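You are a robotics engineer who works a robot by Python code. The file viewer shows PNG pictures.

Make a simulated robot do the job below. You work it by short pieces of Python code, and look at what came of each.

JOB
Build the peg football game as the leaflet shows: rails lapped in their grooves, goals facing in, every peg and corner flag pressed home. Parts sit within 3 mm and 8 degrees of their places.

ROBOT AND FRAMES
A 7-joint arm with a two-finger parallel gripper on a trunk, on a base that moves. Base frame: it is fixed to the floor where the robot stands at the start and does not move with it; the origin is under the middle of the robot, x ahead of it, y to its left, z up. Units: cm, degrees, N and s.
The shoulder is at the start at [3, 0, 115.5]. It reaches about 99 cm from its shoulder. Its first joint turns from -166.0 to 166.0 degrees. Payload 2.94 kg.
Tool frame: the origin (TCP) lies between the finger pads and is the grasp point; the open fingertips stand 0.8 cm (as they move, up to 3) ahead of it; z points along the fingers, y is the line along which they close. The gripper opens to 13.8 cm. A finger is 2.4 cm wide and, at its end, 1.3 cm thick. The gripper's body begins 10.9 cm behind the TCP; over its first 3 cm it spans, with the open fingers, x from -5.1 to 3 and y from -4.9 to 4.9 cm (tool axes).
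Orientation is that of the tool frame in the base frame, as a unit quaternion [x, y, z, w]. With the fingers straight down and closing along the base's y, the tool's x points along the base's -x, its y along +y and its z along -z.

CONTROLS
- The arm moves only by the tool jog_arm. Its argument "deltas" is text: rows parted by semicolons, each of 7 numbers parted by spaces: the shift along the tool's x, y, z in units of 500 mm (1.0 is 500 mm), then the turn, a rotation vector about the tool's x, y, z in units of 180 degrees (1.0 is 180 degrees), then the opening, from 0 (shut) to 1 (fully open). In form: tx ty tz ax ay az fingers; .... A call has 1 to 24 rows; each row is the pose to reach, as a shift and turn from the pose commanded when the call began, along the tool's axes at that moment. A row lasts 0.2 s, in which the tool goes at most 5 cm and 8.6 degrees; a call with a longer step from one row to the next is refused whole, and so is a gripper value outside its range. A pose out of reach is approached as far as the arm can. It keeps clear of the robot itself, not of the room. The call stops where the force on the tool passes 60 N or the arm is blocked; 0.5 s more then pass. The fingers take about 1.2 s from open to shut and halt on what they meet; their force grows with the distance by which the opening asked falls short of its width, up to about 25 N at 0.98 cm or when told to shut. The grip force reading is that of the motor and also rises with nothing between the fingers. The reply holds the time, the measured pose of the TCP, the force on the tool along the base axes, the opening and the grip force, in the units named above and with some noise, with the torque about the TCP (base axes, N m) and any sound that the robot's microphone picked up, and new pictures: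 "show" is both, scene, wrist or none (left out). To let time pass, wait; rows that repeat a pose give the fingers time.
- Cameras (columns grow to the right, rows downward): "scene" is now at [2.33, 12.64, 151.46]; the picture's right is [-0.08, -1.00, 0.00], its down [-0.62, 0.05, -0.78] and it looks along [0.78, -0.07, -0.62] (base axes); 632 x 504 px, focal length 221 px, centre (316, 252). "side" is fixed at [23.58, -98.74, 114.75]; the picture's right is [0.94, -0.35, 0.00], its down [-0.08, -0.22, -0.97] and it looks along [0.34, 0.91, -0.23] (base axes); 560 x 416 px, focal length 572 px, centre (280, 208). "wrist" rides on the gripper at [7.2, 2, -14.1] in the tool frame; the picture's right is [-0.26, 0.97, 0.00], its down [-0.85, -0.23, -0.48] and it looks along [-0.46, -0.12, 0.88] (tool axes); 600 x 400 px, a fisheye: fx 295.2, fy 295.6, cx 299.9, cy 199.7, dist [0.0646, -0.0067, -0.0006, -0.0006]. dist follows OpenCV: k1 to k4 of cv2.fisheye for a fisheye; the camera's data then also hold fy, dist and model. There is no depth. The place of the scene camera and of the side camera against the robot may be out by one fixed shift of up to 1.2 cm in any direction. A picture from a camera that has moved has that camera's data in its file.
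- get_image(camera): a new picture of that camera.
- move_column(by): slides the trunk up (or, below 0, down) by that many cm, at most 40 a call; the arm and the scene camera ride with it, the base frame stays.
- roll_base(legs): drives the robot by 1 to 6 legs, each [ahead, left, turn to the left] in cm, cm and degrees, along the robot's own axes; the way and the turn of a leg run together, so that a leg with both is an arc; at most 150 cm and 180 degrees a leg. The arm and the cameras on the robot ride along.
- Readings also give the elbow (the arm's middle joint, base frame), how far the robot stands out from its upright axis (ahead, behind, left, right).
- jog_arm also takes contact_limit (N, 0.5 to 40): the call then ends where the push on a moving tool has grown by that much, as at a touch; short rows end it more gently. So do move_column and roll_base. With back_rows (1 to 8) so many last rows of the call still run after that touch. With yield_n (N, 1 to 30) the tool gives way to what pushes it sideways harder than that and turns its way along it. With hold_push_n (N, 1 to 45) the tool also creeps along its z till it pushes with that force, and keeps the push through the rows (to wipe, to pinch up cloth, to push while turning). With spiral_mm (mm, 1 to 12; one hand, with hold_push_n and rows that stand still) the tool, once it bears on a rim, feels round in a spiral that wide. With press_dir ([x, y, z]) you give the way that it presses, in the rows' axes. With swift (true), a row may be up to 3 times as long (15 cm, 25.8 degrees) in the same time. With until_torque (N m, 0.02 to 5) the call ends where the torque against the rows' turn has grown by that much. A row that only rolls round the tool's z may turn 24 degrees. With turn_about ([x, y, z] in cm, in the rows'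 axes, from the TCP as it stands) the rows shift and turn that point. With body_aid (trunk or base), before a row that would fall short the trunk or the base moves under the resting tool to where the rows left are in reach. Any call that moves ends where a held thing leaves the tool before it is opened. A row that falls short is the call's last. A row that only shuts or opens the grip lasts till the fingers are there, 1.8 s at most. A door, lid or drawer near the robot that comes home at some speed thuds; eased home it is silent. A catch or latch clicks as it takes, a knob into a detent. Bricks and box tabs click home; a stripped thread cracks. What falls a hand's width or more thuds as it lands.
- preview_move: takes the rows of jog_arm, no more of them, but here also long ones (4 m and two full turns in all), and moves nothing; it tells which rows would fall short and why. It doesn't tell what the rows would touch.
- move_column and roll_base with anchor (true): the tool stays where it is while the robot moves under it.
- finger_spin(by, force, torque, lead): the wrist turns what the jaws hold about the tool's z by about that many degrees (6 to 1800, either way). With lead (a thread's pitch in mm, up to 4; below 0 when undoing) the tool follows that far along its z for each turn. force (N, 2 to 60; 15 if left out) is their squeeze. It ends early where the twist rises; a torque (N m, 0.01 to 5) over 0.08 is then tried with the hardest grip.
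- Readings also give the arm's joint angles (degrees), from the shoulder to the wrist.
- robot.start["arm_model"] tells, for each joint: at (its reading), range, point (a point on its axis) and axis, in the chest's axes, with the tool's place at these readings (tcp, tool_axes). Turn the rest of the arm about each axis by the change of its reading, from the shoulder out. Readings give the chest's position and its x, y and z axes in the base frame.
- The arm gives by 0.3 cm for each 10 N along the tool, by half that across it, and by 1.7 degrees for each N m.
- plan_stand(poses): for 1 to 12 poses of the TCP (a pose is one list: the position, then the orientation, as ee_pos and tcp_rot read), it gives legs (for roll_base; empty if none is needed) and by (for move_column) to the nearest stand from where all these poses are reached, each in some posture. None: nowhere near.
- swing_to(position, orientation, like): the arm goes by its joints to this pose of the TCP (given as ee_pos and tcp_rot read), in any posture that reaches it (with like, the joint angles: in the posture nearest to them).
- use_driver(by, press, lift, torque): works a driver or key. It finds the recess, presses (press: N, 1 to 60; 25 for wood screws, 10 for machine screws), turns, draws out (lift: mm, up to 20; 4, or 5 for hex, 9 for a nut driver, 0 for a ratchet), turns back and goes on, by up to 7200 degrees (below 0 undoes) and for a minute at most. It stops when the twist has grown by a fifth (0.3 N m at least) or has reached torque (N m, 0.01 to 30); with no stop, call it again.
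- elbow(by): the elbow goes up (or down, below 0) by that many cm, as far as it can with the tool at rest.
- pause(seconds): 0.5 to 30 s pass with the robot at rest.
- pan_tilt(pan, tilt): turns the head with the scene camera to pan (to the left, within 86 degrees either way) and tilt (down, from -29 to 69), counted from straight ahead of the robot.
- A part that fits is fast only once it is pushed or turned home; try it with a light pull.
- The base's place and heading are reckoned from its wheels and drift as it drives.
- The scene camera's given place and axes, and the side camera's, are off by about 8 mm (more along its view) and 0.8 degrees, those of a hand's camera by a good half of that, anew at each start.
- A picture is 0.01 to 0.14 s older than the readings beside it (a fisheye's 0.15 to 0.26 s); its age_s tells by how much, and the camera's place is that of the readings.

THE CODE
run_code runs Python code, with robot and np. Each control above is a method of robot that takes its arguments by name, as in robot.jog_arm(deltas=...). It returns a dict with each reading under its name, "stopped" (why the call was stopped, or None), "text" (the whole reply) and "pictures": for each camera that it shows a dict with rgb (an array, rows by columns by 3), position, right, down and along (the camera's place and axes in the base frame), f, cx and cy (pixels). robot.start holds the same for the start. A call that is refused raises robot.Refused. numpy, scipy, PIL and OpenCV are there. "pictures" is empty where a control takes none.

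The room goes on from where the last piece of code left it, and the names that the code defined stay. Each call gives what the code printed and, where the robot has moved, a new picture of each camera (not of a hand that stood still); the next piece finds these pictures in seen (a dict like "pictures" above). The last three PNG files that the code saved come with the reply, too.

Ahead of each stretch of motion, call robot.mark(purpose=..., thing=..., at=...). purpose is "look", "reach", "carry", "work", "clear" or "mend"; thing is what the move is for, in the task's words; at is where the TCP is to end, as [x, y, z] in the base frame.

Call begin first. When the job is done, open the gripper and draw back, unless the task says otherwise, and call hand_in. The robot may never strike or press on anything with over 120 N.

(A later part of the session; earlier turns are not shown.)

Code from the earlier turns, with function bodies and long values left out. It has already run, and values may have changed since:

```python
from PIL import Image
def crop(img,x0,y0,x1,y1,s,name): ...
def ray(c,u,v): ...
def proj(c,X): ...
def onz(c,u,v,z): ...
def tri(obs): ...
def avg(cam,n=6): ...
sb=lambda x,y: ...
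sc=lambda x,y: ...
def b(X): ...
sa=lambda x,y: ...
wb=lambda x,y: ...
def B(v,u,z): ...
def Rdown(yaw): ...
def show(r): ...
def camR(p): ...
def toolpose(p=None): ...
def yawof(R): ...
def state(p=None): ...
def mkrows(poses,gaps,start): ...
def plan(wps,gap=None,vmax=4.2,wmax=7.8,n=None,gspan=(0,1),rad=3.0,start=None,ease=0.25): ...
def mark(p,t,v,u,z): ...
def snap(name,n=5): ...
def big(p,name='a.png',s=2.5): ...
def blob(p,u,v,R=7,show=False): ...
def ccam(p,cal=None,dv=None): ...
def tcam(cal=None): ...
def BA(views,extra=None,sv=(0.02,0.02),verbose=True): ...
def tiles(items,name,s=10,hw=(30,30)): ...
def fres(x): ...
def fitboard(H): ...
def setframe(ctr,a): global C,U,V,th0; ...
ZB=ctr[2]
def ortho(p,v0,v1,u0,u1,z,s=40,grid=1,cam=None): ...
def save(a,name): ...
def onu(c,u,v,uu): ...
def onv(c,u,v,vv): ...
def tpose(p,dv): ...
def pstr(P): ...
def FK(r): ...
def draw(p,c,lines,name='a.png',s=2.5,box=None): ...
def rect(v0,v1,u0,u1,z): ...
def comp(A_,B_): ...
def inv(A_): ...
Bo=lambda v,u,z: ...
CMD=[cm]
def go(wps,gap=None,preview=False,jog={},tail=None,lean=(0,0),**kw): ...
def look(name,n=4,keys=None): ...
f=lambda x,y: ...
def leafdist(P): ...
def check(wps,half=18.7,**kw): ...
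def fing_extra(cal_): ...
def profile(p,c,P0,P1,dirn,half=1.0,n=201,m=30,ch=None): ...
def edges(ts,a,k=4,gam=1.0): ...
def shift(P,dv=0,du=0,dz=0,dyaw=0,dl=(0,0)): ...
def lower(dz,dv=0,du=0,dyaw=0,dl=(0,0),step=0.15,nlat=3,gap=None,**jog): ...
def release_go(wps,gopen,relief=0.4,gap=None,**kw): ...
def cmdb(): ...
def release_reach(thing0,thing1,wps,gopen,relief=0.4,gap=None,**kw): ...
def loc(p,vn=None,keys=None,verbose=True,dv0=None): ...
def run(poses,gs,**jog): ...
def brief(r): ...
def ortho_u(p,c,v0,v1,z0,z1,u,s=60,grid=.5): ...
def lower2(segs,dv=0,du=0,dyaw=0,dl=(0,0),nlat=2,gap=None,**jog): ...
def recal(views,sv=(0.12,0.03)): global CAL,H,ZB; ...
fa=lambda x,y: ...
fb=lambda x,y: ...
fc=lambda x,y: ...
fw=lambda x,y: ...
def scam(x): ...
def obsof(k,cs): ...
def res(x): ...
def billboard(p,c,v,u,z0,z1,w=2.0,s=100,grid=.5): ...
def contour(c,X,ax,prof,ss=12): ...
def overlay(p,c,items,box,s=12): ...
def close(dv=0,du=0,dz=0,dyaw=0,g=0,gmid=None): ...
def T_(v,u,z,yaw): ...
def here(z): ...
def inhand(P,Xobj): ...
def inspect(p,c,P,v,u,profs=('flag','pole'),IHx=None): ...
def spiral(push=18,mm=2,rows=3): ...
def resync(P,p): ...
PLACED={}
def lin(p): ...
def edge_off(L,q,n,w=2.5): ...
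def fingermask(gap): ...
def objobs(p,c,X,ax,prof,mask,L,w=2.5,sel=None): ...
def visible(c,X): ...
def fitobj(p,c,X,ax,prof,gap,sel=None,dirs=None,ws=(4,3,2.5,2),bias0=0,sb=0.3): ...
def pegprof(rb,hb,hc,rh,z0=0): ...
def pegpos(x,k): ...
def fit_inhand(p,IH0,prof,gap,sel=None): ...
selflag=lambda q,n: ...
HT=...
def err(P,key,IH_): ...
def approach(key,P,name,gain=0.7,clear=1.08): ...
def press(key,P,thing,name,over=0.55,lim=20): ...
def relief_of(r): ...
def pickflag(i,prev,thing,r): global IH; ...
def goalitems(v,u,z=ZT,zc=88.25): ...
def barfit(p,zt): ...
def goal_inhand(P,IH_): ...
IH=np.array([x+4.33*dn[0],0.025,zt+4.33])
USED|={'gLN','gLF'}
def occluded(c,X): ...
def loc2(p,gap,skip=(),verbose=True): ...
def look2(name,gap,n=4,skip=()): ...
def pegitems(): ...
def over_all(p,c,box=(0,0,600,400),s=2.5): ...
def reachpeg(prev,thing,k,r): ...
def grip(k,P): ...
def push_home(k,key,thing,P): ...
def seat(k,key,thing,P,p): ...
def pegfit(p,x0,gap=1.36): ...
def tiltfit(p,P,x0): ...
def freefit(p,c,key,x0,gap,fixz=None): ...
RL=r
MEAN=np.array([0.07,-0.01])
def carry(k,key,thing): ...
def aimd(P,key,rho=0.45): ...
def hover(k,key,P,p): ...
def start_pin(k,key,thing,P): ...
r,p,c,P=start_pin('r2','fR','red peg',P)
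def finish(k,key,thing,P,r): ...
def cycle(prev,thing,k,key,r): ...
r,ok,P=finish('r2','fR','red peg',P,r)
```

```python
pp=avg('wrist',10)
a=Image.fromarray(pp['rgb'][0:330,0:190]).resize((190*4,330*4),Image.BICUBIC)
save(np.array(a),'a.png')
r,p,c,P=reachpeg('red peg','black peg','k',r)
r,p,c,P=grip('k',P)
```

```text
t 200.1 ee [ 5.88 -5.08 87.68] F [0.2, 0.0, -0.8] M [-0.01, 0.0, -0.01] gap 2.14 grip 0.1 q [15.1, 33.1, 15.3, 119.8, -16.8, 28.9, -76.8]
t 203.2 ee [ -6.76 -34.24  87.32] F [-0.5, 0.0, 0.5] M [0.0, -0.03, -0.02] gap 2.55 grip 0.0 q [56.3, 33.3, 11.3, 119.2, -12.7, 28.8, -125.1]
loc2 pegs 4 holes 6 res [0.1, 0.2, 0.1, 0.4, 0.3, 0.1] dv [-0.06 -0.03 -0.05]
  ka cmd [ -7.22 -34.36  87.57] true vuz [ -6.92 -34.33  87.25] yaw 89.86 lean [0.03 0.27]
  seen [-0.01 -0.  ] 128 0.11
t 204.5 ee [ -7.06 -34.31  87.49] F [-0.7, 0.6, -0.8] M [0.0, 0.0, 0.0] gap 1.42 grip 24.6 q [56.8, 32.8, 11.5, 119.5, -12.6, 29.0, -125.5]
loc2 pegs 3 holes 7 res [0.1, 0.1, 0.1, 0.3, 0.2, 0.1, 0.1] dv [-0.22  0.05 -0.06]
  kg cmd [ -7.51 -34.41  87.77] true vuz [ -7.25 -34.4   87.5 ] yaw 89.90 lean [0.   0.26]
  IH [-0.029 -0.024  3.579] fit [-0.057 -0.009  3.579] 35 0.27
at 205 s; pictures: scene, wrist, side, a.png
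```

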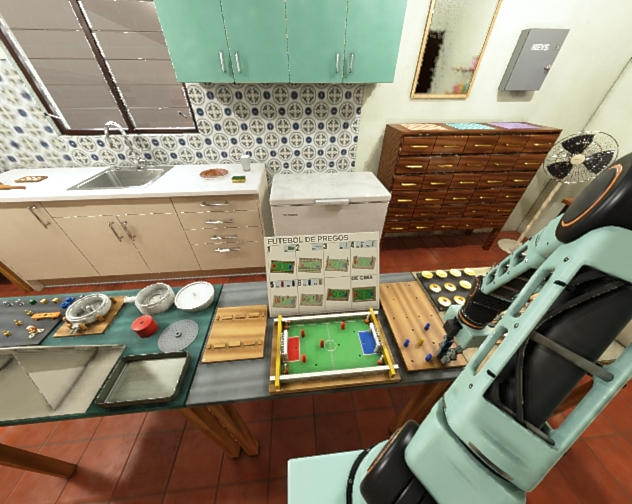

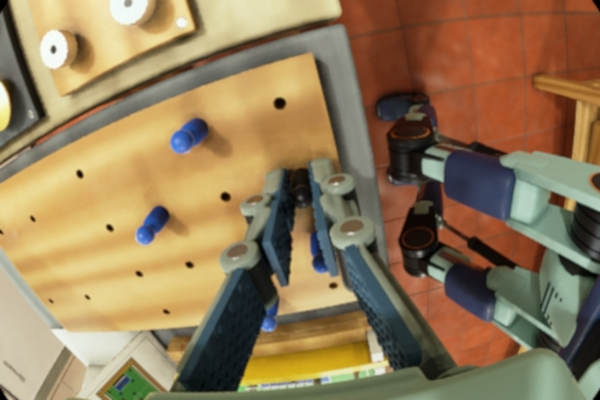

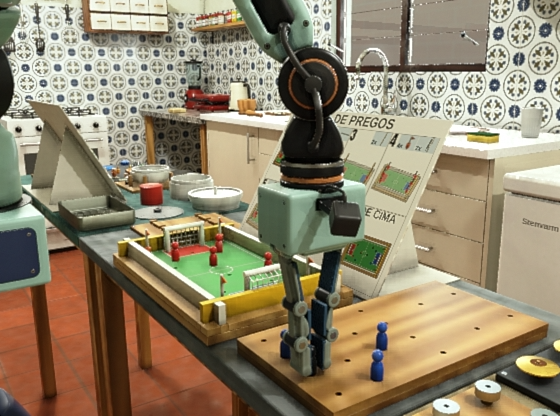

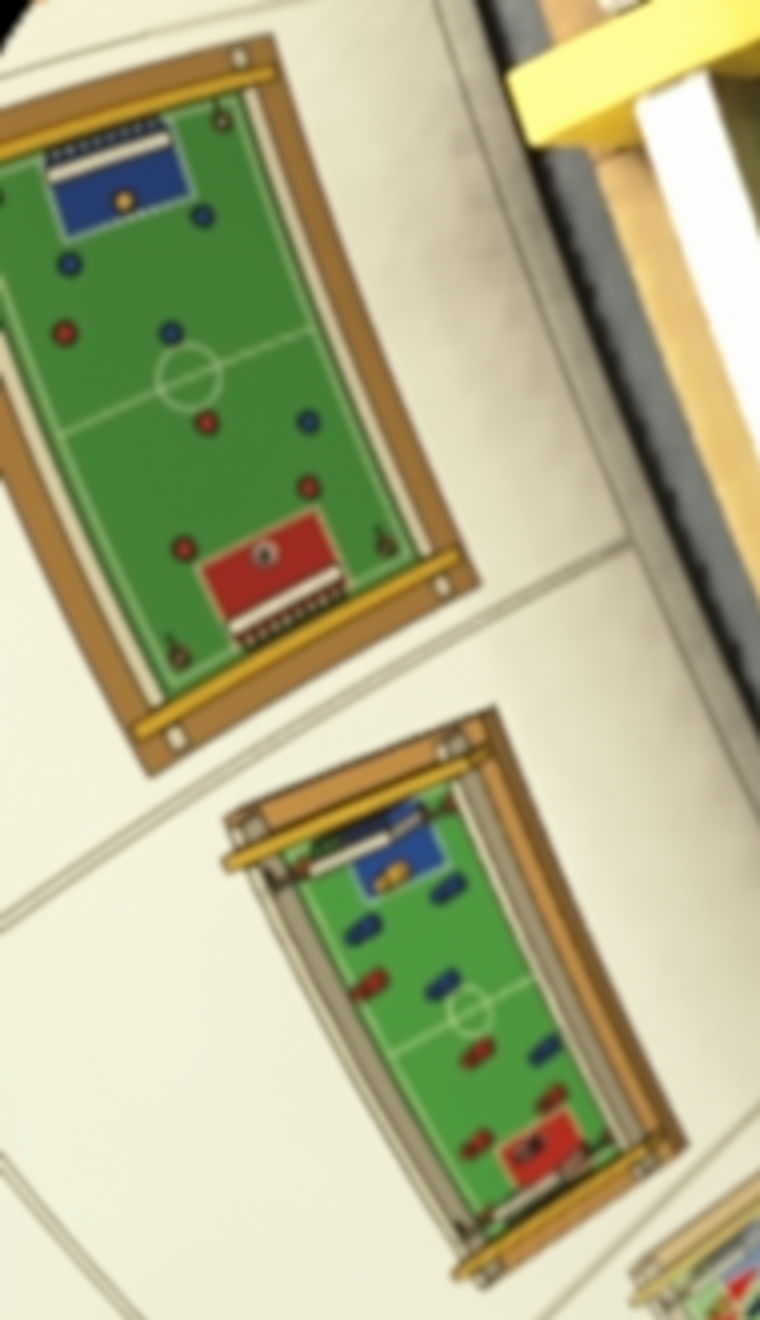

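```python
r,p,c,P=carry('k','kL','black peg')
assert not r['stopped'] and 1.25<r['finger_gap']<1.5
p,c,P=hover('k','kL',P,p)
r,p,c,P=start_pin('k','kL','black peg',P)
r,ok,P=finish('k','kL','black peg',P,r)
```

```text
t 208.4 ee [ 0.16 11.23 89.27] F [0.3, 0.2, -0.2] M [0.0, 0.04, -0.01] gap 1.42 grip 24.4 q [-3.8, 29.1, 21.7, 124.6, -20.8, 29.7, -48.2]
loc2 pegs 3 holes 1 res [0.3] dv [-0.11 -0.08  0.15]
  kh cmd [-0.05 11.18 89.38] true vuz [ 0.1  11.21 89.39] yaw 89.78 lean [0.   0.33]
  fit [-0.034  0.046  3.579] 37 0.17 err [-0.072 -0.058  1.509]
  e [-0.072 -0.025  1.509] d [-0.04  -0.008]
t 209.0 ee [-0.06 11.32 89.03] F [0.7, 0.2, -0.3] M [0.04, -0.02, 0.01] gap 1.42 grip 24.7 q [-4.0, 29.3, 21.5, 124.9, -21.1, 29.2, -48.0]
loc2 pegs 3 holes 1 res [0.2] dv [0.01 0.05 0.07]
  ki cmd [-0.08 11.17 89.05] true vuz [ 0.01 11.24 89.02] yaw 89.88 lean [-0.08  0.28]
  e [ 0.023 -0.052  1.14 ] d [ 0.033 -0.018]
  e [ 0.023 -0.052  1.14 ] d [ 0.029 -0.029]
t 210.5 ee [-0.03 11.21 88.58] F [-1.7, 0.3, 3.4] M [-0.01, 0.04, 0.0] gap 1.42 grip 24.9 q [-4.4, 30.1, 20.9, 124.7, -21.6, 28.5, -47.6]
loc2 pegs 3 holes 1 res [0.2] dv [-0.07 -0.05 -0.04]
  ks cmd [-0.06 11.14 88.34] true vuz [ 0.06 11.21 88.47] yaw 89.86 lean [0.06 0.29]
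  err [-0.035 -0.022  0.59 ] fit [-0.068  0.024  3.579]
t 211.9 ee [ 0.09 11.21 87.87] F [-1.0, -0.5, 16.6] M [-0.01, 0.02, -0.01] gap 1.42 grip 25.1 q [-5.2, 30.9, 20.1, 124.9, -22.4, 27.2, -46.8]
  >> heard: snap
loc2 pegs 3 holes 1 res [0.2] dv [-0.04 -0.08 -0.12]
  kj cmd [-0.07 11.13 87.34] true vuz [ 0.04 11.19 87.79] yaw 89.71 lean [0.27 0.43]
  err [-0.031 -0.012 -0.091] fit [-0.071  0.026  3.579]
HOME
at 212 s; pictures: scene, wrist, side, b.png
```

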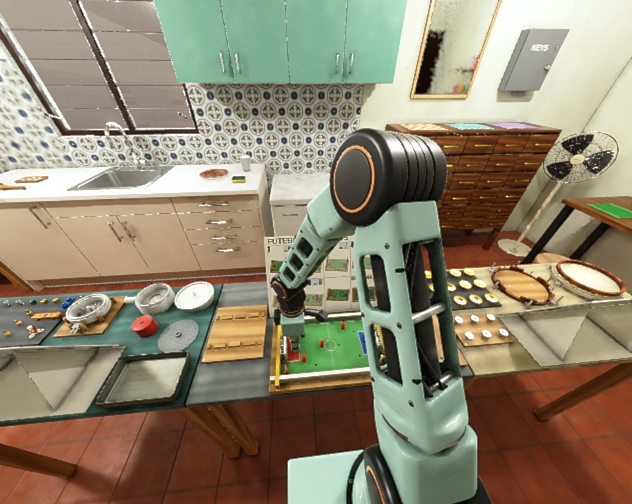

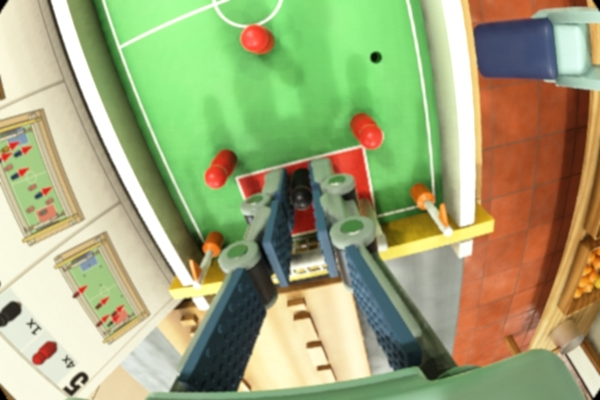

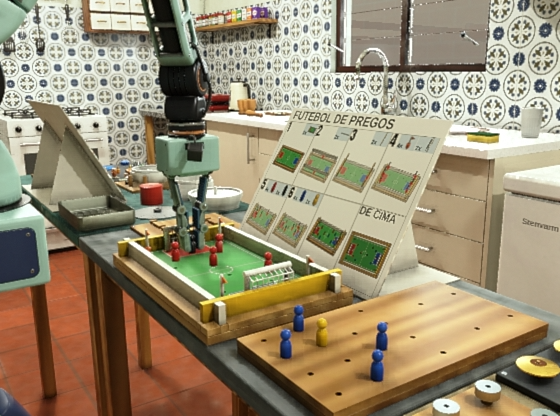

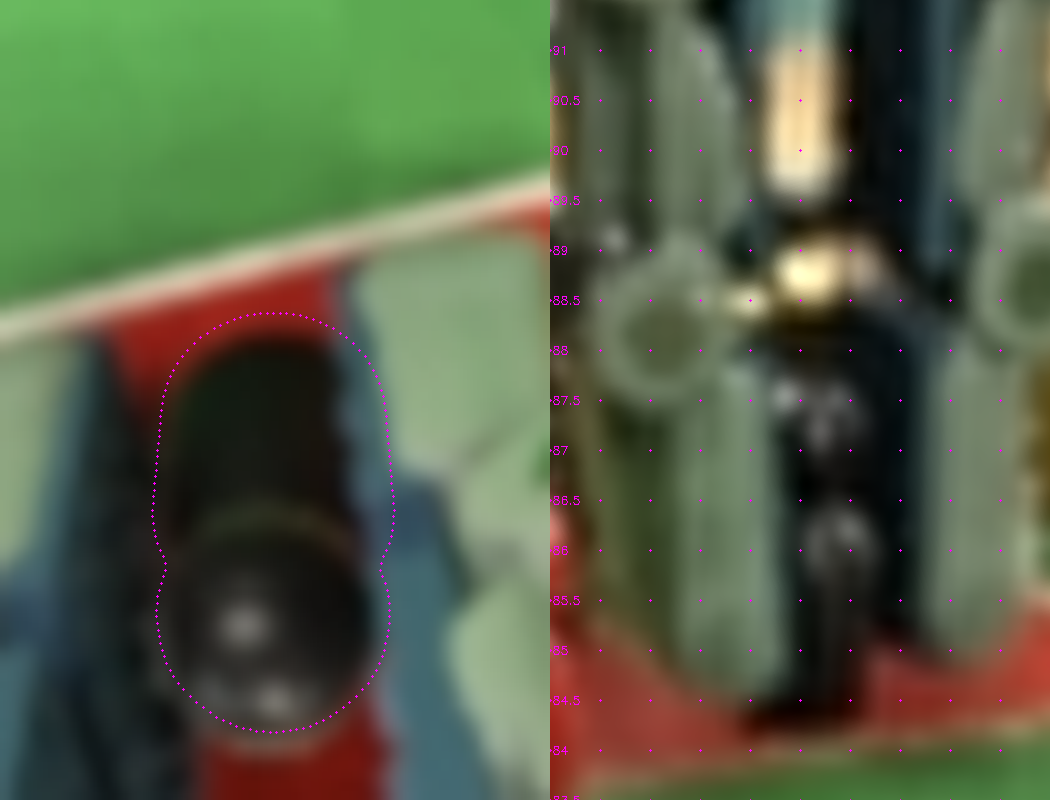

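```python
r,ok,P=cycle('black peg','blue peg','b2','fL',r)
```

```text
t 212.6 ee [-0.02 11.17 87.8 ] F [0.9, 0.3, -0.6] M [-0.02, 0.04, 0.0] gap 2.14 grip 0.3 q [-5.1, 31.0, 20.1, 125.0, -22.4, 27.1, -46.8]
t 215.8 ee [ -1.7  -24.67  87.63] F [0.0, -0.2, 0.4] M [0.01, 0.0, -0.01] gap 2.56 grip 0.1 q [45.4, 31.6, 15.8, 123.1, -17.2, 27.7, -105.9]
loc2 pegs 4 holes 7 res [0.1, 0.1, 0.4, 0.5, 0.3, 0.7, 0.1] dv [-0.16  0.02 -0.05]
  b2a cmd [ -2.01 -24.75  87.57] true vuz [ -1.77 -24.67  87.54] yaw 89.80 lean [-0.06  0.48]
  seen [-0.02 -0.  ] 155 0.09
t 216.5 ee [ -1.97 -24.82  87.31] F [0.1, 0.1, -0.1] M [0.02, -0.02, 0.01] gap 1.4 grip 24.8 q [45.5, 31.7, 15.6, 123.4, -17.4, 27.2, -105.9]
loc2 pegs 3 holes 7 res [0.1, 0.1, 0.3, 0.6, 0.2, 0.4, 0.1] dv [-0.08 -0.09  0.06]
  b2g cmd [ -2.23 -24.87  87.48] true vuz [ -2.05 -24.81  87.37] yaw 89.82 lean [-0.14  0.52]
  IH [-0.028 -0.044  3.446] fit [-0.041  0.063  3.446] 43 0.25
t 219.6 ee [-5.93  5.19 89.19] F [0.3, 0.1, 0.1] M [0.01, -0.01, -0.01] gap 1.4 grip 24.9 q [5.0, 22.0, 23.6, 138.9, -23.1, 22.2, -50.9]
loc2 pegs 4 holes 2 res [0.2, 0.1] dv [-0.04  0.03 -0.12]
  b2h cmd [-5.85  5.19 89.25] true vuz [-5.92  5.18 89.1 ] yaw 89.82 lean [0.06 0.25]
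  fit [-0.025  0.018  3.446] 43 0.3 err [ 0.133 -0.018  1.347]
  e [0.133 0.02  1.347] d [0.071 0.021]
t 220.0 ee [-5.69  5.15 88.99] F [-0.7, 0.5, -0.1] M [-0.02, 0.0, 0.0] gap 1.4 grip 25.2 q [4.8, 22.5, 23.3, 138.8, -23.5, 22.0, -50.6]
loc2 pegs 4 holes 2 res [0.3, 0.1] dv [-0.19  0.07  0.01]
  b2i cmd [-5.81  5.2  89.08] true vuz [-5.89  5.13 89.04] yaw 89.87 lean [0.01 0.13]
  e [0.112 0.076 1.291] d [0.045 0.051]
t 220.7 ee [-5.83  5.17 88.64] F [-0.6, 0.8, 0.2] M [0.0, 0.03, -0.01] gap 1.4 grip 25.1 q [4.2, 22.9, 22.8, 138.7, -23.9, 21.6, -50.1]
loc2 pegs 4 holes 2 res [0.2, 0.2] dv [-0.08 -0.08  0.06]
  b2i cmd [-5.77  5.25 88.82] true vuz [-5.75  5.22 88.81] yaw 89.71 lean [-0.    0.31]
  e [-0.031 -0.021  1.06 ] d [-0.046 -0.027]
t 222.3 ee [-5.77  5.11 88.24] F [-1.2, 2.3, 5.5] M [0.08, 0.06, 0.03] gap 1.4 grip 24.6 q [3.7, 23.6, 22.1, 138.8, -24.6, 20.6, -49.7]
loc2 pegs 4 holes 2 res [0.2, 0.2] dv [0.04 0.12 0.11]
  b2s cmd [-5.82  5.22 88.19] true vuz [-5.81  5.21 88.35] yaw 89.77 lean [0.11 0.32]
  err [ 0.022 -0.016  0.604] fit [-0.054  0.03   3.446]
t 224.0 ee [-5.85  5.3  87.6 ] F [-4.4, 1.2, 13.8] M [0.03, 0.12, 0.0] gap 1.4 grip 24.5 q [2.6, 24.9, 20.8, 138.6, -25.7, 19.7, -48.7]
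  >> heard: snap
loc2 pegs 4 holes 2 res [0.2, 0.2] dv [-0.01 -0.02  0.02]
  b2j cmd [-5.81  5.21 87.24] true vuz [-5.78  5.16 87.63] yaw 89.88 lean [-0.01  0.34]
  err [-0.001  0.034 -0.118] fit [-0.094  0.037  3.446]
HOME
at 224 s; pictures: scene, wrist, side, b.png
```

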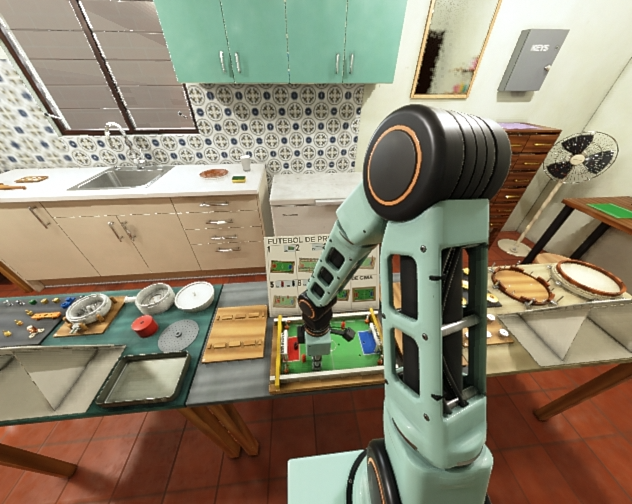

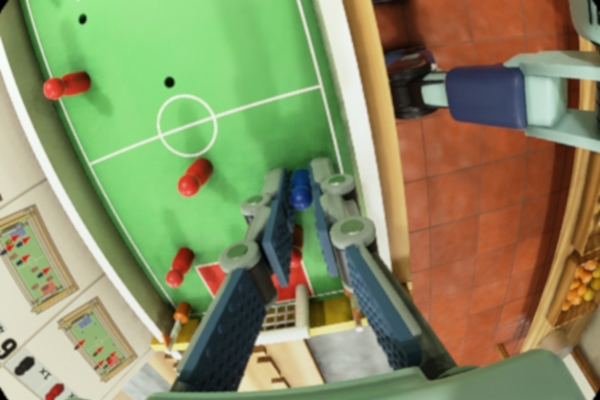

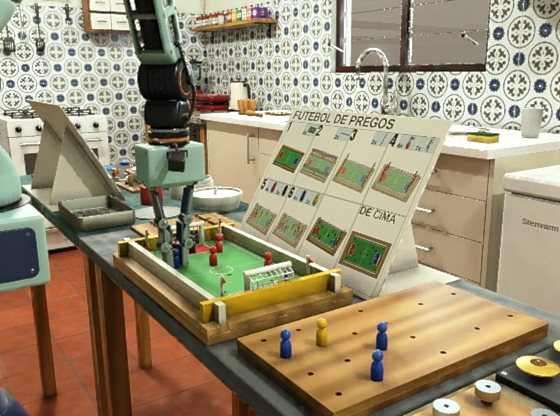

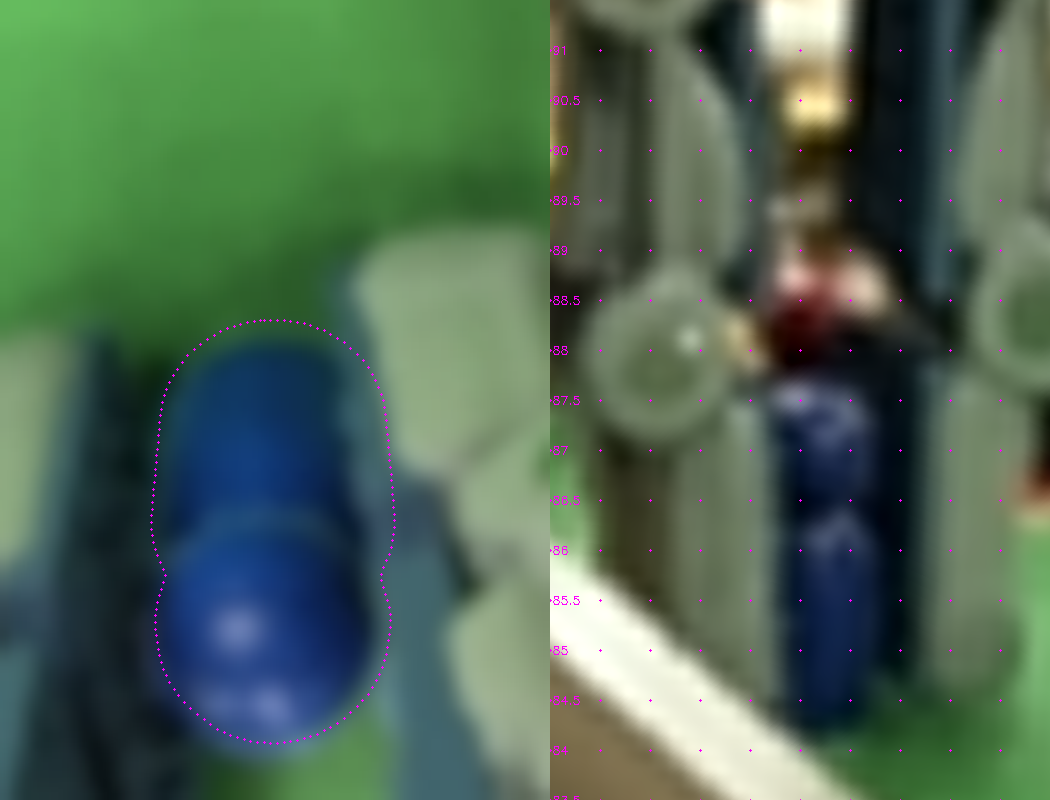

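```python
r,ok,P=cycle('blue peg','blue peg','b1','mR',r)
```

```text
t 224.7 ee [-5.56  5.21 87.64] F [0.3, 0.1, -0.5] M [-0.04, 0.0, 0.0] gap 2.18 grip 0.1 q [2.8, 25.0, 21.0, 138.4, -25.6, 19.9, -48.9]
t 227.7 ee [ -6.99 -29.56  87.38] F [0.5, 0.0, 0.1] M [-0.01, 0.0, 0.01] gap 2.57 grip 0.0 q [55.2, 30.4, 15.0, 125.9, -17.0, 25.6, -116.3]
loc2 pegs 4 holes 9 res [0.2, 0.3, 0.1, 0.3, 0.3, 0.6, 0.0, 0.2, 0.2] dv [-0.14 -0.18  0.15]
  b1a cmd [ -7.22 -29.55  87.57] true vuz [ -7.16 -29.57  87.41] yaw 89.83 lean [0.12 0.41]
  seen [-0.01  0.  ] 157 0.1
t 228.7 ee [ -7.12 -29.43  87.37] F [-1.2, 0.0, 1.1] M [0.0, -0.01, -0.01] gap 1.42 grip 24.5 q [55.2, 30.2, 15.0, 126.0, -17.0, 25.7, -116.3]
loc2 pegs 3 holes 8 res [0.2, 0.1, 0.0, 0.2, 0.2, 0.0, 0.1, 0.2] dv [-0.25 -0.1   0.09]
  b1g cmd [ -7.27 -29.56  87.61] true vuz [ -7.2  -29.54  87.45] yaw 89.84 lean [-0.02  0.35]
  IH [0.04  0.02  3.532] fit [0.008 0.088 3.532] 44 0.14
t 231.6 ee [ 0.03 -2.91 89.34] F [0.0, -0.5, -0.4] M [0.01, 0.02, 0.0] gap 1.42 grip 24.9 q [18.0, 25.8, 21.8, 130.8, -20.8, 26.4, -68.9]
loc2 pegs 4 holes 3 res [0.0, 0.1, 0.3] dv [-0.04  0.01 -0.12]
  b1h cmd [-0.05 -2.75 89.34] true vuz [-0.07 -2.79 89.27] yaw 89.82 lean [0.1  0.34]
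  fit [0.014 0.055 3.532] 45 0.35 err [0.092 0.01  1.433]
  e [0.092 0.01  1.433] d [ 0.048 -0.004]
t 232.4 ee [ 0.04 -2.72 88.94] F [-0.2, 0.5, 0.1] M [0.0, 0.01, 0.03] gap 1.42 grip 25.4 q [17.5, 26.5, 21.4, 130.6, -21.3, 25.9, -68.4]
loc2 pegs 3 holes 3 res [0.1, 0.1, 0.2] dv [-0.06 -0.05  0.08]
  b1i cmd [ 0.   -2.75 89.08] true vuz [ 0.07 -2.81 88.96] yaw 89.86 lean [0.03 0.35]
  e [-0.051  0.029  1.127] d [-0.05   0.008]
  e [-0.051  0.029  1.127] d [-0.05   0.015]
t 233.9 ee [-0.09 -2.88 88.41] F [0.2, 0.4, 3.6] M [0.06, 0.03, 0.01] gap 1.42 grip 24.9 q [17.0, 27.2, 20.7, 130.8, -21.9, 25.0, -67.9]
loc2 pegs 4 holes 3 res [0.1, 0.1, 0.3] dv [-0.13  0.02 -0.08]
  b1s cmd [-0.05 -2.74 88.39] true vuz [-0.02 -2.86 88.4 ] yaw 89.86 lean [0.25 0.37]
  err [0.025 0.078 0.561] fit [-0.082  0.019  3.532]
t 235.4 ee [ 0.02 -2.73 87.73] F [1.9, -1.1, 11.8] M [-0.07, -0.03, 0.02] gap 1.36 grip 25.0 q [15.9, 28.2, 19.6, 130.9, -22.9, 23.7, -66.9]
  >> heard: snap
loc2 pegs 4 holes 3 res [0.1, 0.4, 0.4] dv [-0.06  0.03  0.07]
  b1j cmd [-0.04 -2.71 87.41] true vuz [-0.02 -2.81 87.73] yaw 89.96 lean [0.32 0.22]
  err [ 0.03   0.037 -0.101] fit [-0.054  0.04   3.532]
HOME
at 235 s; pictures: scene, wrist, side, b.png
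```

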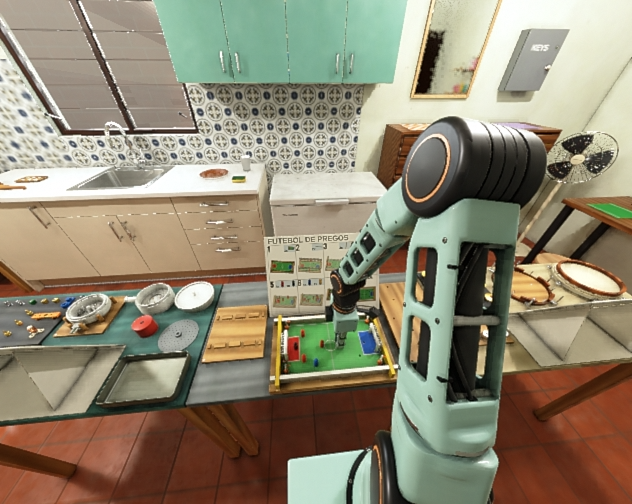

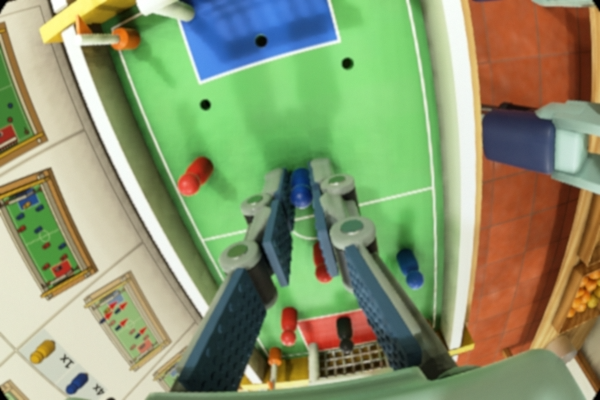

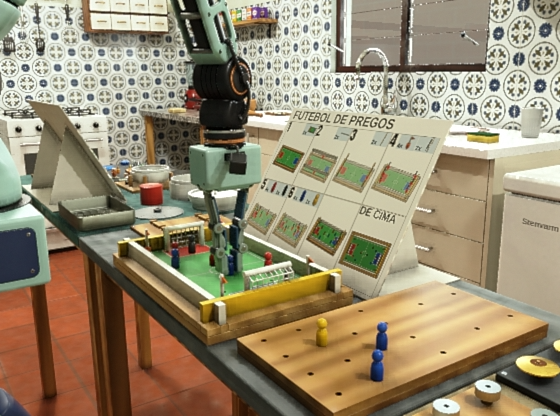

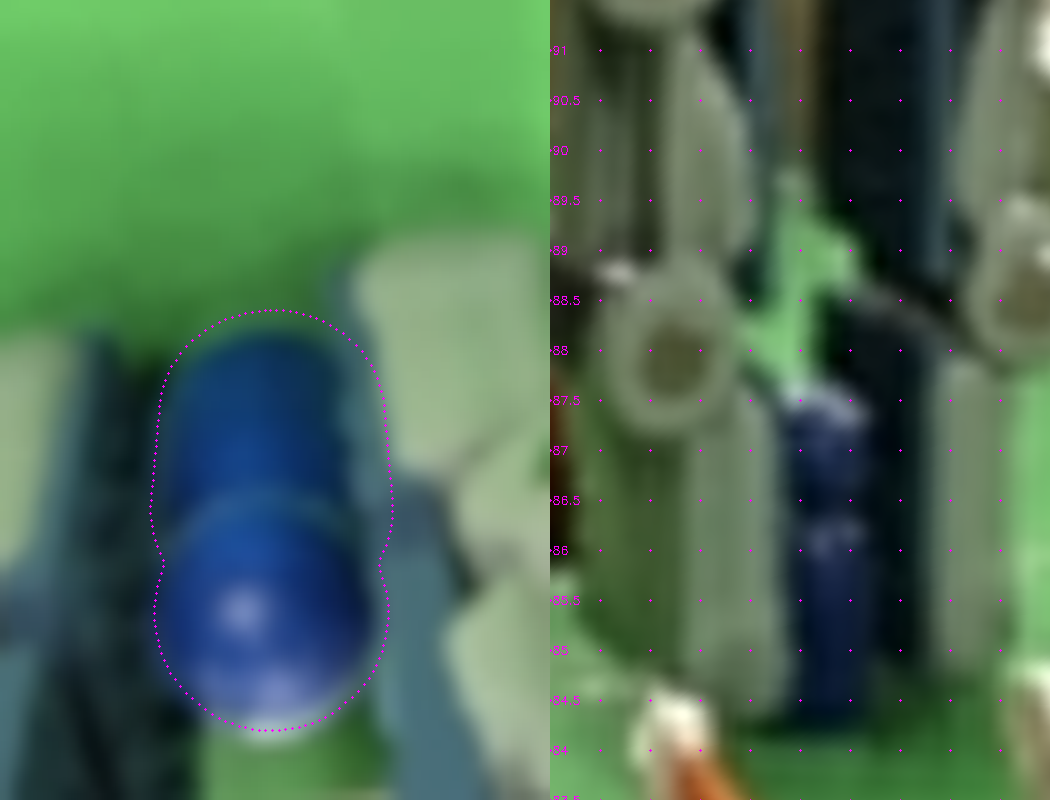

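```python
r,ok,P=cycle('blue peg','blue peg','b4','dRF',r)
```

```text
t 236.2 ee [ 0.08 -2.73 87.55] F [0.4, -0.4, 0.2] M [0.01, -0.01, 0.0] gap 2.15 grip 0.1 q [15.7, 28.3, 19.6, 130.9, -22.9, 23.7, -66.7]
t 239.1 ee [  3.28 -34.47  87.34] F [0.1, 0.1, 0.0] M [0.0, 0.0, 0.03] gap 2.57 grip 0.1 q [52.3, 41.8, 18.0, 103.2, -19.1, 38.1, -113.0]
loc2 pegs 3 holes 8 res [0.4, 0.4, 0.3, 0.4, 0.1, 0.0, 0.1, 0.5] dv [-0.13 -0.14  0.18]
  b4a cmd [  3.18 -34.37  87.57] true vuz [  3.18 -34.61  87.35] yaw 89.83 lean [0.17 0.38]
  seen [-0.01  0.02] 158 0.19
t 239.8 ee [  3.26 -34.19  87.37] F [0.2, -0.2, -0.6] M [0.01, 0.0, 0.0] gap 1.41 grip 24.3 q [52.1, 41.4, 18.0, 103.6, -19.0, 38.0, -112.7]
loc2 pegs 2 holes 7 res [0.2, 0.2, 0.3, 0.0, 0.0, 0.1, 0.3] dv [-0.23 -0.04 -0.11]
  b4g cmd [  3.18 -34.14  87.67] true vuz [  3.19 -34.3   87.38] yaw 89.91 lean [0.09 0.31]
  IH [0.086 0.018 3.459] fit [-0.034  0.068  3.459] 43 0.14
t 242.4 ee [ 4.21 -8.58 89.18] F [-0.8, -0.1, -0.1] M [-0.02, 0.02, 0.01] gap 1.41 grip 25.2 q [24.8, 30.3, 20.8, 122.6, -20.2, 30.3, -78.6]
loc2 pegs 4 holes 2 res [0.1, 0.1] dv [-0.22 -0.17  0.11]
  b4h cmd [ 4.16 -8.71 89.26] true vuz [ 4.11 -8.64 89.17] yaw 89.89 lean [0.11 0.43]
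  fit [-0.044  0.008  3.459] 42 0.25 err [ 0.108 -0.105  1.406]
  e [ 0.108 -0.155  1.406] d [ 0.056 -0.119]
t 243.1 ee [ 4.23 -8.71 89.01] F [-0.1, 0.6, 0.1] M [-0.01, -0.03, 0.0] gap 1.41 grip 24.8 q [25.1, 30.6, 20.7, 122.2, -20.3, 30.3, -78.9]
loc2 pegs 4 holes 2 res [0.1, 0.2] dv [-0.1   0.04  0.  ]
  b4i cmd [ 4.21 -8.83 89.04] true vuz [ 4.19 -8.83 88.98] yaw 89.88 lean [0.12 0.32]
  e [0.028 0.038 1.214] d [-0.013  0.043]
  e [0.028 0.038 1.214] d [0.001 0.041]
t 244.8 ee [ 4.3  -8.76 88.41] F [-2.3, -1.2, 5.3] M [-0.05, 0.08, 0.02] gap 1.41 grip 25.0 q [24.5, 31.6, 20.1, 122.0, -20.9, 29.8, -78.4]
loc2 pegs 4 holes 2 res [0.0, 0.1] dv [-0.11 -0.15 -0.03]
  b4s cmd [ 4.21 -8.79 88.25] true vuz [ 4.28 -8.88 88.4 ] yaw 89.93 lean [-0.05  0.26]
  err [-0.05   0.095  0.633] fit [-0.054  0.113  3.459]
t 246.5 ee [ 4.23 -8.72 87.67] F [-2.8, -2.6, 13.6] M [-0.08, 0.1, 0.0] gap 1.41 grip 24.5 q [23.7, 32.5, 19.4, 122.0, -21.6, 28.7, -77.6]
  >> heard: snap
loc2 pegs 4 holes 2 res [0.0, 0.1] dv [-0.16 -0.08 -0.01]
  b4j cmd [ 4.19 -8.75 87.26] true vuz [ 4.25 -8.81 87.65] yaw 89.93 lean [0.07 0.21]
  err [-0.029  0.029 -0.114] fit [-0.065  0.051  3.459]
HOME
at 246 s; pictures: scene, wrist, side, b.png
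```

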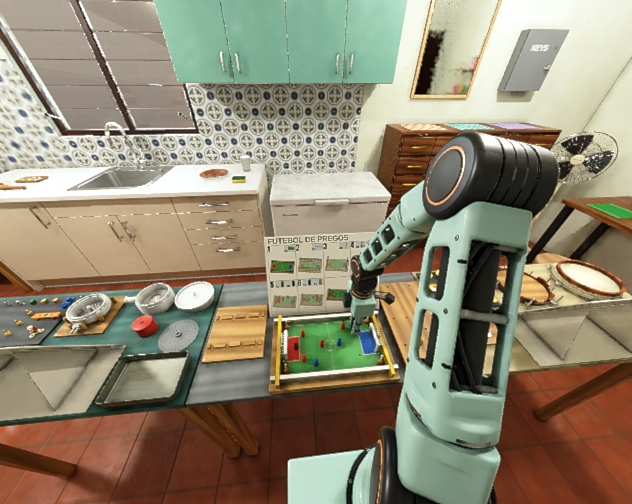

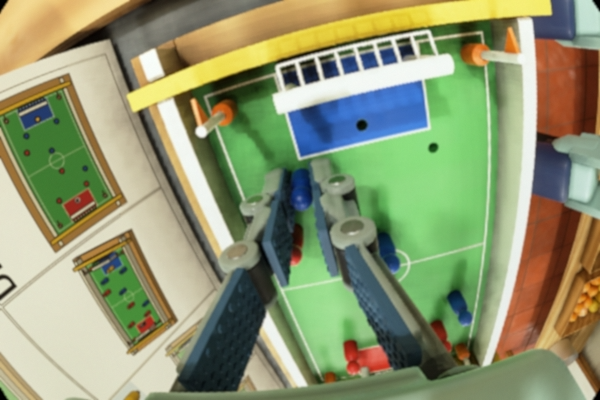

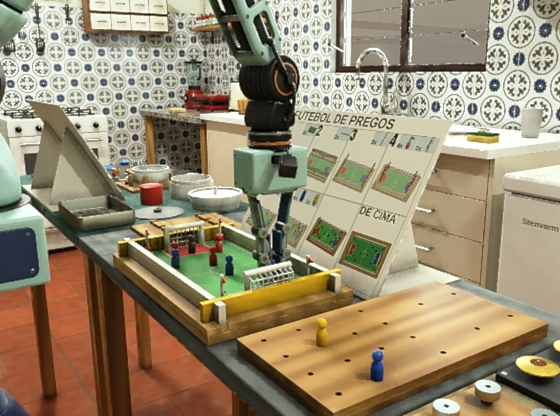

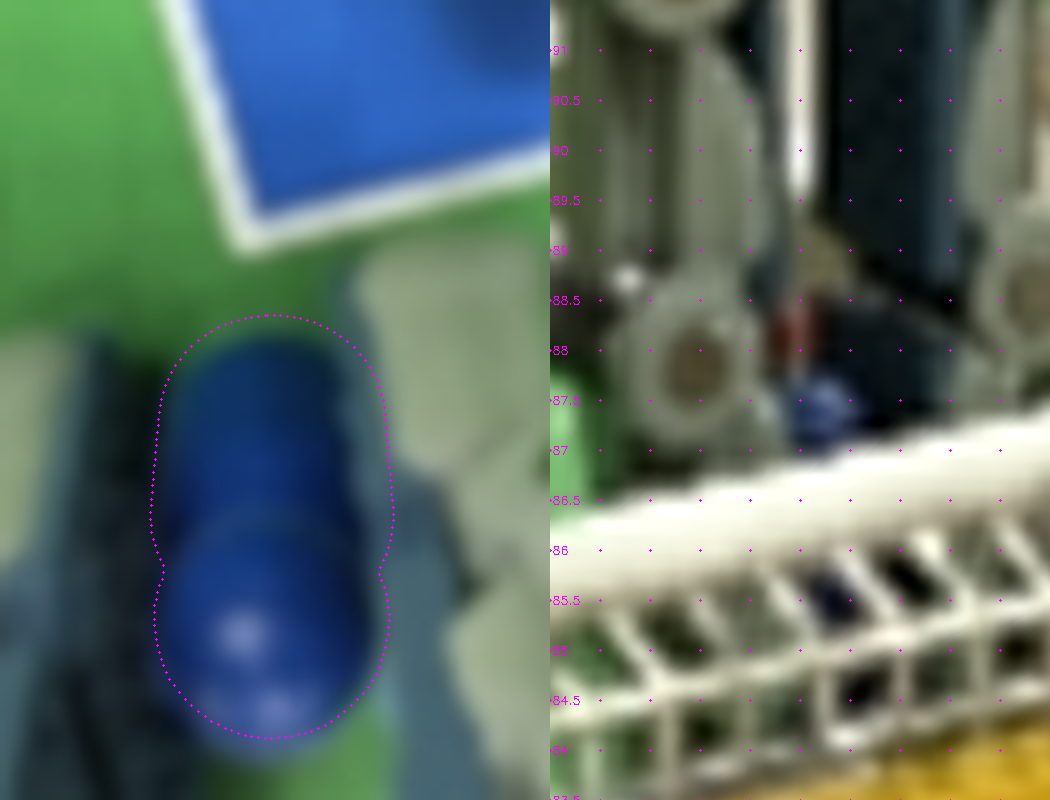

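```python
r,ok,P=cycle('blue peg','blue peg','b3','dRN',r)
```

```text
t 247.1 ee [ 4.11 -8.73 87.43] F [0.3, 0.5, -0.3] M [-0.01, 0.02, 0.01] gap 2.19 grip 0.1 q [23.5, 32.5, 19.3, 122.2, -21.7, 28.4, -77.4]
t 249.9 ee [ -1.92 -39.27  87.36] F [0.5, 1.3, 1.2] M [0.0, 0.01, 0.01] gap 2.58 grip 0.0 q [61.2, 41.3, 18.7, 104.6, -19.9, 37.3, -120.4]
loc2 pegs 2 holes 5 res [0.2, 0.1, 0.3, 0.7, 1.5] dv [-0.13  0.05  0.22]
  b3a cmd [ -2.02 -39.17  87.57] true vuz [ -1.96 -39.39  87.54] yaw 89.93 lean [0.2  0.32]
  seen [0.01 0.01] 156 0.15
t 250.5 ee [ -1.93 -39.14  87.33] F [-0.6, -0.4, -1.0] M [0.0, 0.02, 0.04] gap 1.4 grip 24.1 q [61.0, 41.1, 18.6, 105.0, -19.9, 37.1, -120.2]
loc2 pegs 0 holes 4 res [0.1, 0.1, 0.1, 0.1] dv [-0.14 -0.03 -0.03]
  b3g cmd [ -2.08 -38.96  87.48] true vuz [ -1.99 -39.16  87.28] yaw 89.93 lean [0.15 0.24]
  IH [0.018 0.039 3.363] fit [-0.034  0.092  3.363] 46 0.24
t 253.6 ee [-3.94 -8.91 89.1 ] F [-0.7, -0.6, -0.4] M [0.01, -0.02, 0.0] gap 1.4 grip 24.9 q [29.7, 22.9, 22.7, 137.6, -22.4, 22.5, -77.3]
loc2 pegs 3 holes 2 res [0.0, 0.1] dv [-0.14  0.1  -0.08]
  b3h cmd [-4.25 -8.78 89.17] true vuz [-4.03 -8.77 89.11] yaw 89.85 lean [0.14 0.26]
  fit [-0.025  0.024  3.363] 45 0.14 err [-0.16  -0.036  1.447]
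  e [-0.16  -0.028  1.447] d [-0.091 -0.018]
t 254.2 ee [-4.17 -8.75 88.76] F [-0.3, 0.2, 0.8] M [-0.01, -0.02, 0.0] gap 1.4 grip 25.0 q [29.2, 23.3, 22.0, 138.0, -23.1, 21.6, -76.8]
loc2 pegs 3 holes 2 res [0.1, 0.2] dv [-0.03 -0.07  0.15]
  b3i cmd [-4.34 -8.79 88.9 ] true vuz [-4.19 -8.86 88.87] yaw 89.89 lean [0.17 0.33]
  e [-0.004  0.06   1.205] d [0.034 0.036]
  e [-0.004  0.06   1.205] d [0.022 0.044]
t 255.8 ee [-4.09 -8.72 88.12] F [0.9, 1.5, 5.9] M [0.1, -0.07, 0.03] gap 1.4 grip 25.0 q [28.3, 24.2, 21.0, 138.2, -24.0, 20.3, -75.9]
loc2 pegs 3 holes 2 res [0.1, 0.1] dv [-0.09 -0.14 -0.04]
  b3s cmd [-4.32 -8.75 88.12] true vuz [-4.25 -8.79 88.24] yaw 89.99 lean [0.5 0.3]
  err [ 0.041 -0.007  0.571] fit [-0.045  0.004  3.363]
t 257.3 ee [-4.19 -8.82 87.44] F [0.1, -0.6, 12.7] M [-0.04, 0.02, -0.03] gap 1.4 grip 25.4 q [26.7, 25.6, 19.4, 137.9, -25.4, 19.2, -74.5]
  >> heard: snap
loc2 pegs 3 holes 2 res [0.0, 0.1] dv [-0.2  -0.06  0.02]
  b3j cmd [-4.3  -8.75 87.21] true vuz [-4.22 -8.78 87.51] yaw 89.88 lean [0.41 0.17]
  err [ 0.014 -0.005 -0.152] fit [-0.08  -0.001  3.363]
HOME
at 257 s; pictures: scene, wrist, side, b.png
```

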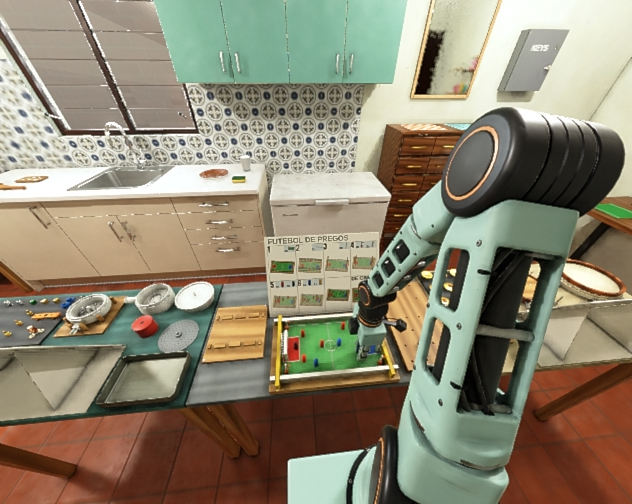

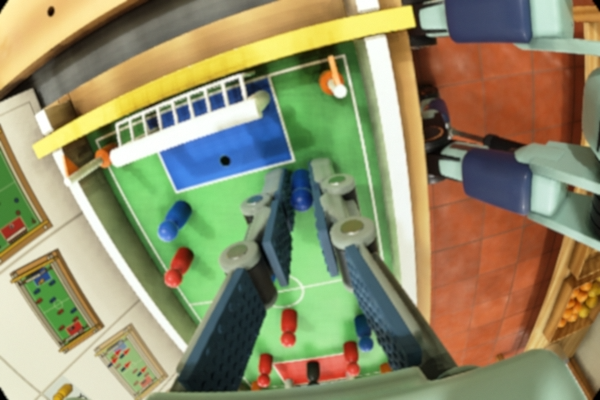

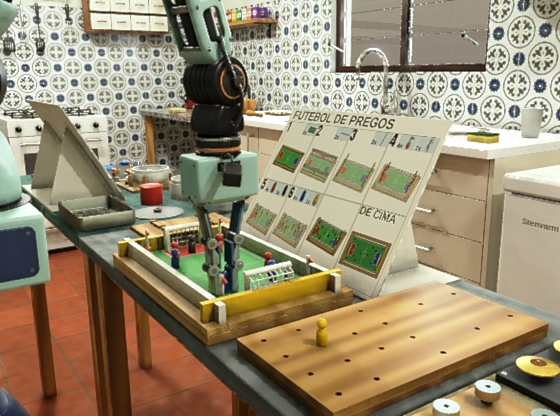

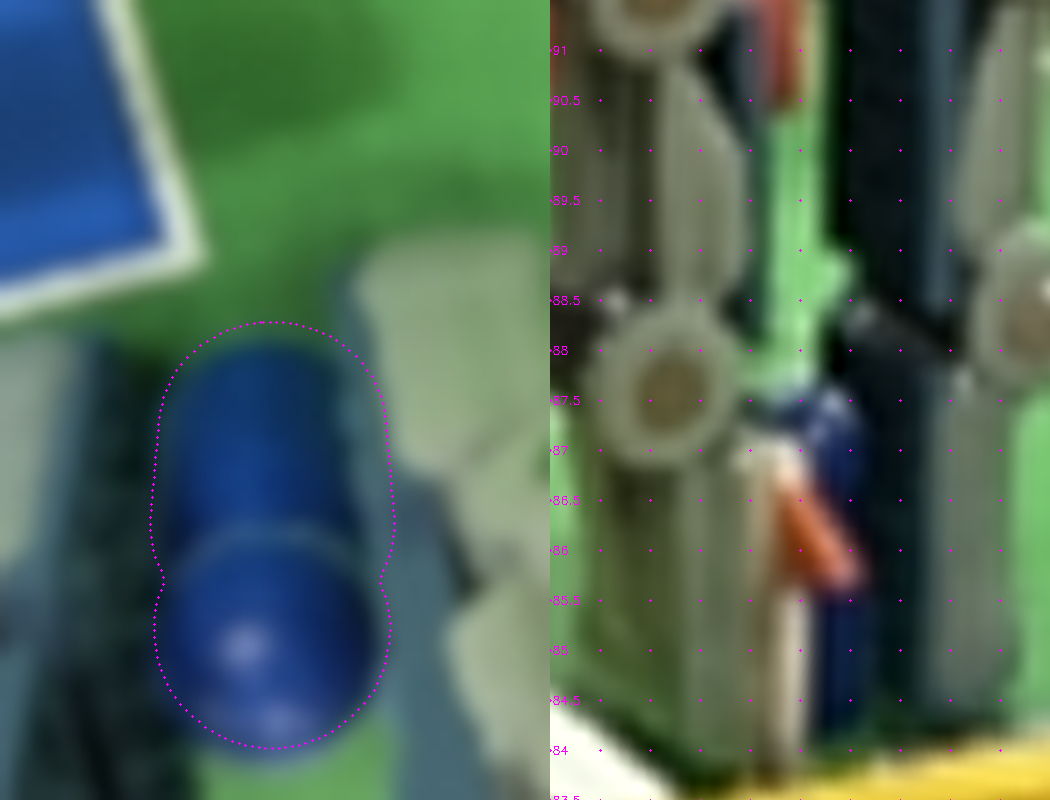

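```python
r,p,c,P=reachpeg('blue peg','yellow peg','y',r)
r,p,c,P=grip('y',P)
r,p,c,P=carry('y','kR','yellow peg')
inspect(p,c,P,*HT['kR'],profs=('peg',))
```

```text
t 258.0 ee [-4.14 -8.47 87.54] F [-0.2, 0.0, 0.1] M [-0.01, 0.02, 0.02] gap 2.15 grip 0.0 q [26.3, 25.4, 19.4, 138.1, -25.4, 19.2, -74.1]
t 260.6 ee [ -1.91 -29.31  87.44] F [0.7, -0.3, -0.5] M [0.02, 0.01, 0.02] gap 2.56 grip 0.0 q [53.4, 34.5, 19.2, 118.5, -21.3, 30.2, -108.3]
loc2 pegs 1 holes 12 res [0.1, 0.2, 0.3, 0.5, 0.2, 2.2, 0.3, 0.2, 0.3, 0.5, 0.1, 0.2] dv [-0.17 -0.04  0.07]
  ya cmd [ -2.02 -29.56  87.57] true vuz [ -2.04 -29.36  87.43] yaw 89.93 lean [0.05 0.29]
  seen [0.03 0.03] 156 0.18
t 261.3 ee [ -1.82 -29.6   87.47] F [0.6, 0.1, -0.3] M [0.01, 0.0, 0.01] gap 1.4 grip 24.7 q [53.6, 34.8, 19.2, 118.0, -21.3, 30.5, -108.6]
loc2 pegs 0 holes 11 res [0.1, 0.0, 0.3, 0.6, 0.2, 0.5, 0.0, 0.4, 0.6, 0.2, 0.3] dv [-0.26  0.05  0.02]
  yg cmd [ -1.98 -29.77  87.59] true vuz [ -1.93 -29.59  87.44] yaw 89.99 lean [0.09 0.3 ]
  IH [-0.018  0.09   3.517] fit [-0.023  0.058  3.517] 44 0.24
t 263.7 ee [  0.05 -11.38  89.14] F [0.1, -0.5, 0.5] M [0.05, -0.01, 0.0] gap 1.4 grip 25.1 q [31.9, 27.1, 22.4, 129.4, -22.2, 26.9, -81.3]
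loc2 pegs 1 holes 1 res [0.0] dv [-0.11  0.01 -0.03]
  yh cmd [ -0.04 -11.22  89.32] true vuz [  0.03 -11.36  89.04] yaw 89.93 lean [0.07 0.22]
  fit [-0.008  0.058  3.517] 44 0.19 err [-0.011  0.119  1.218]
at 264 s; pictures: scene, wrist, side, b.png
```

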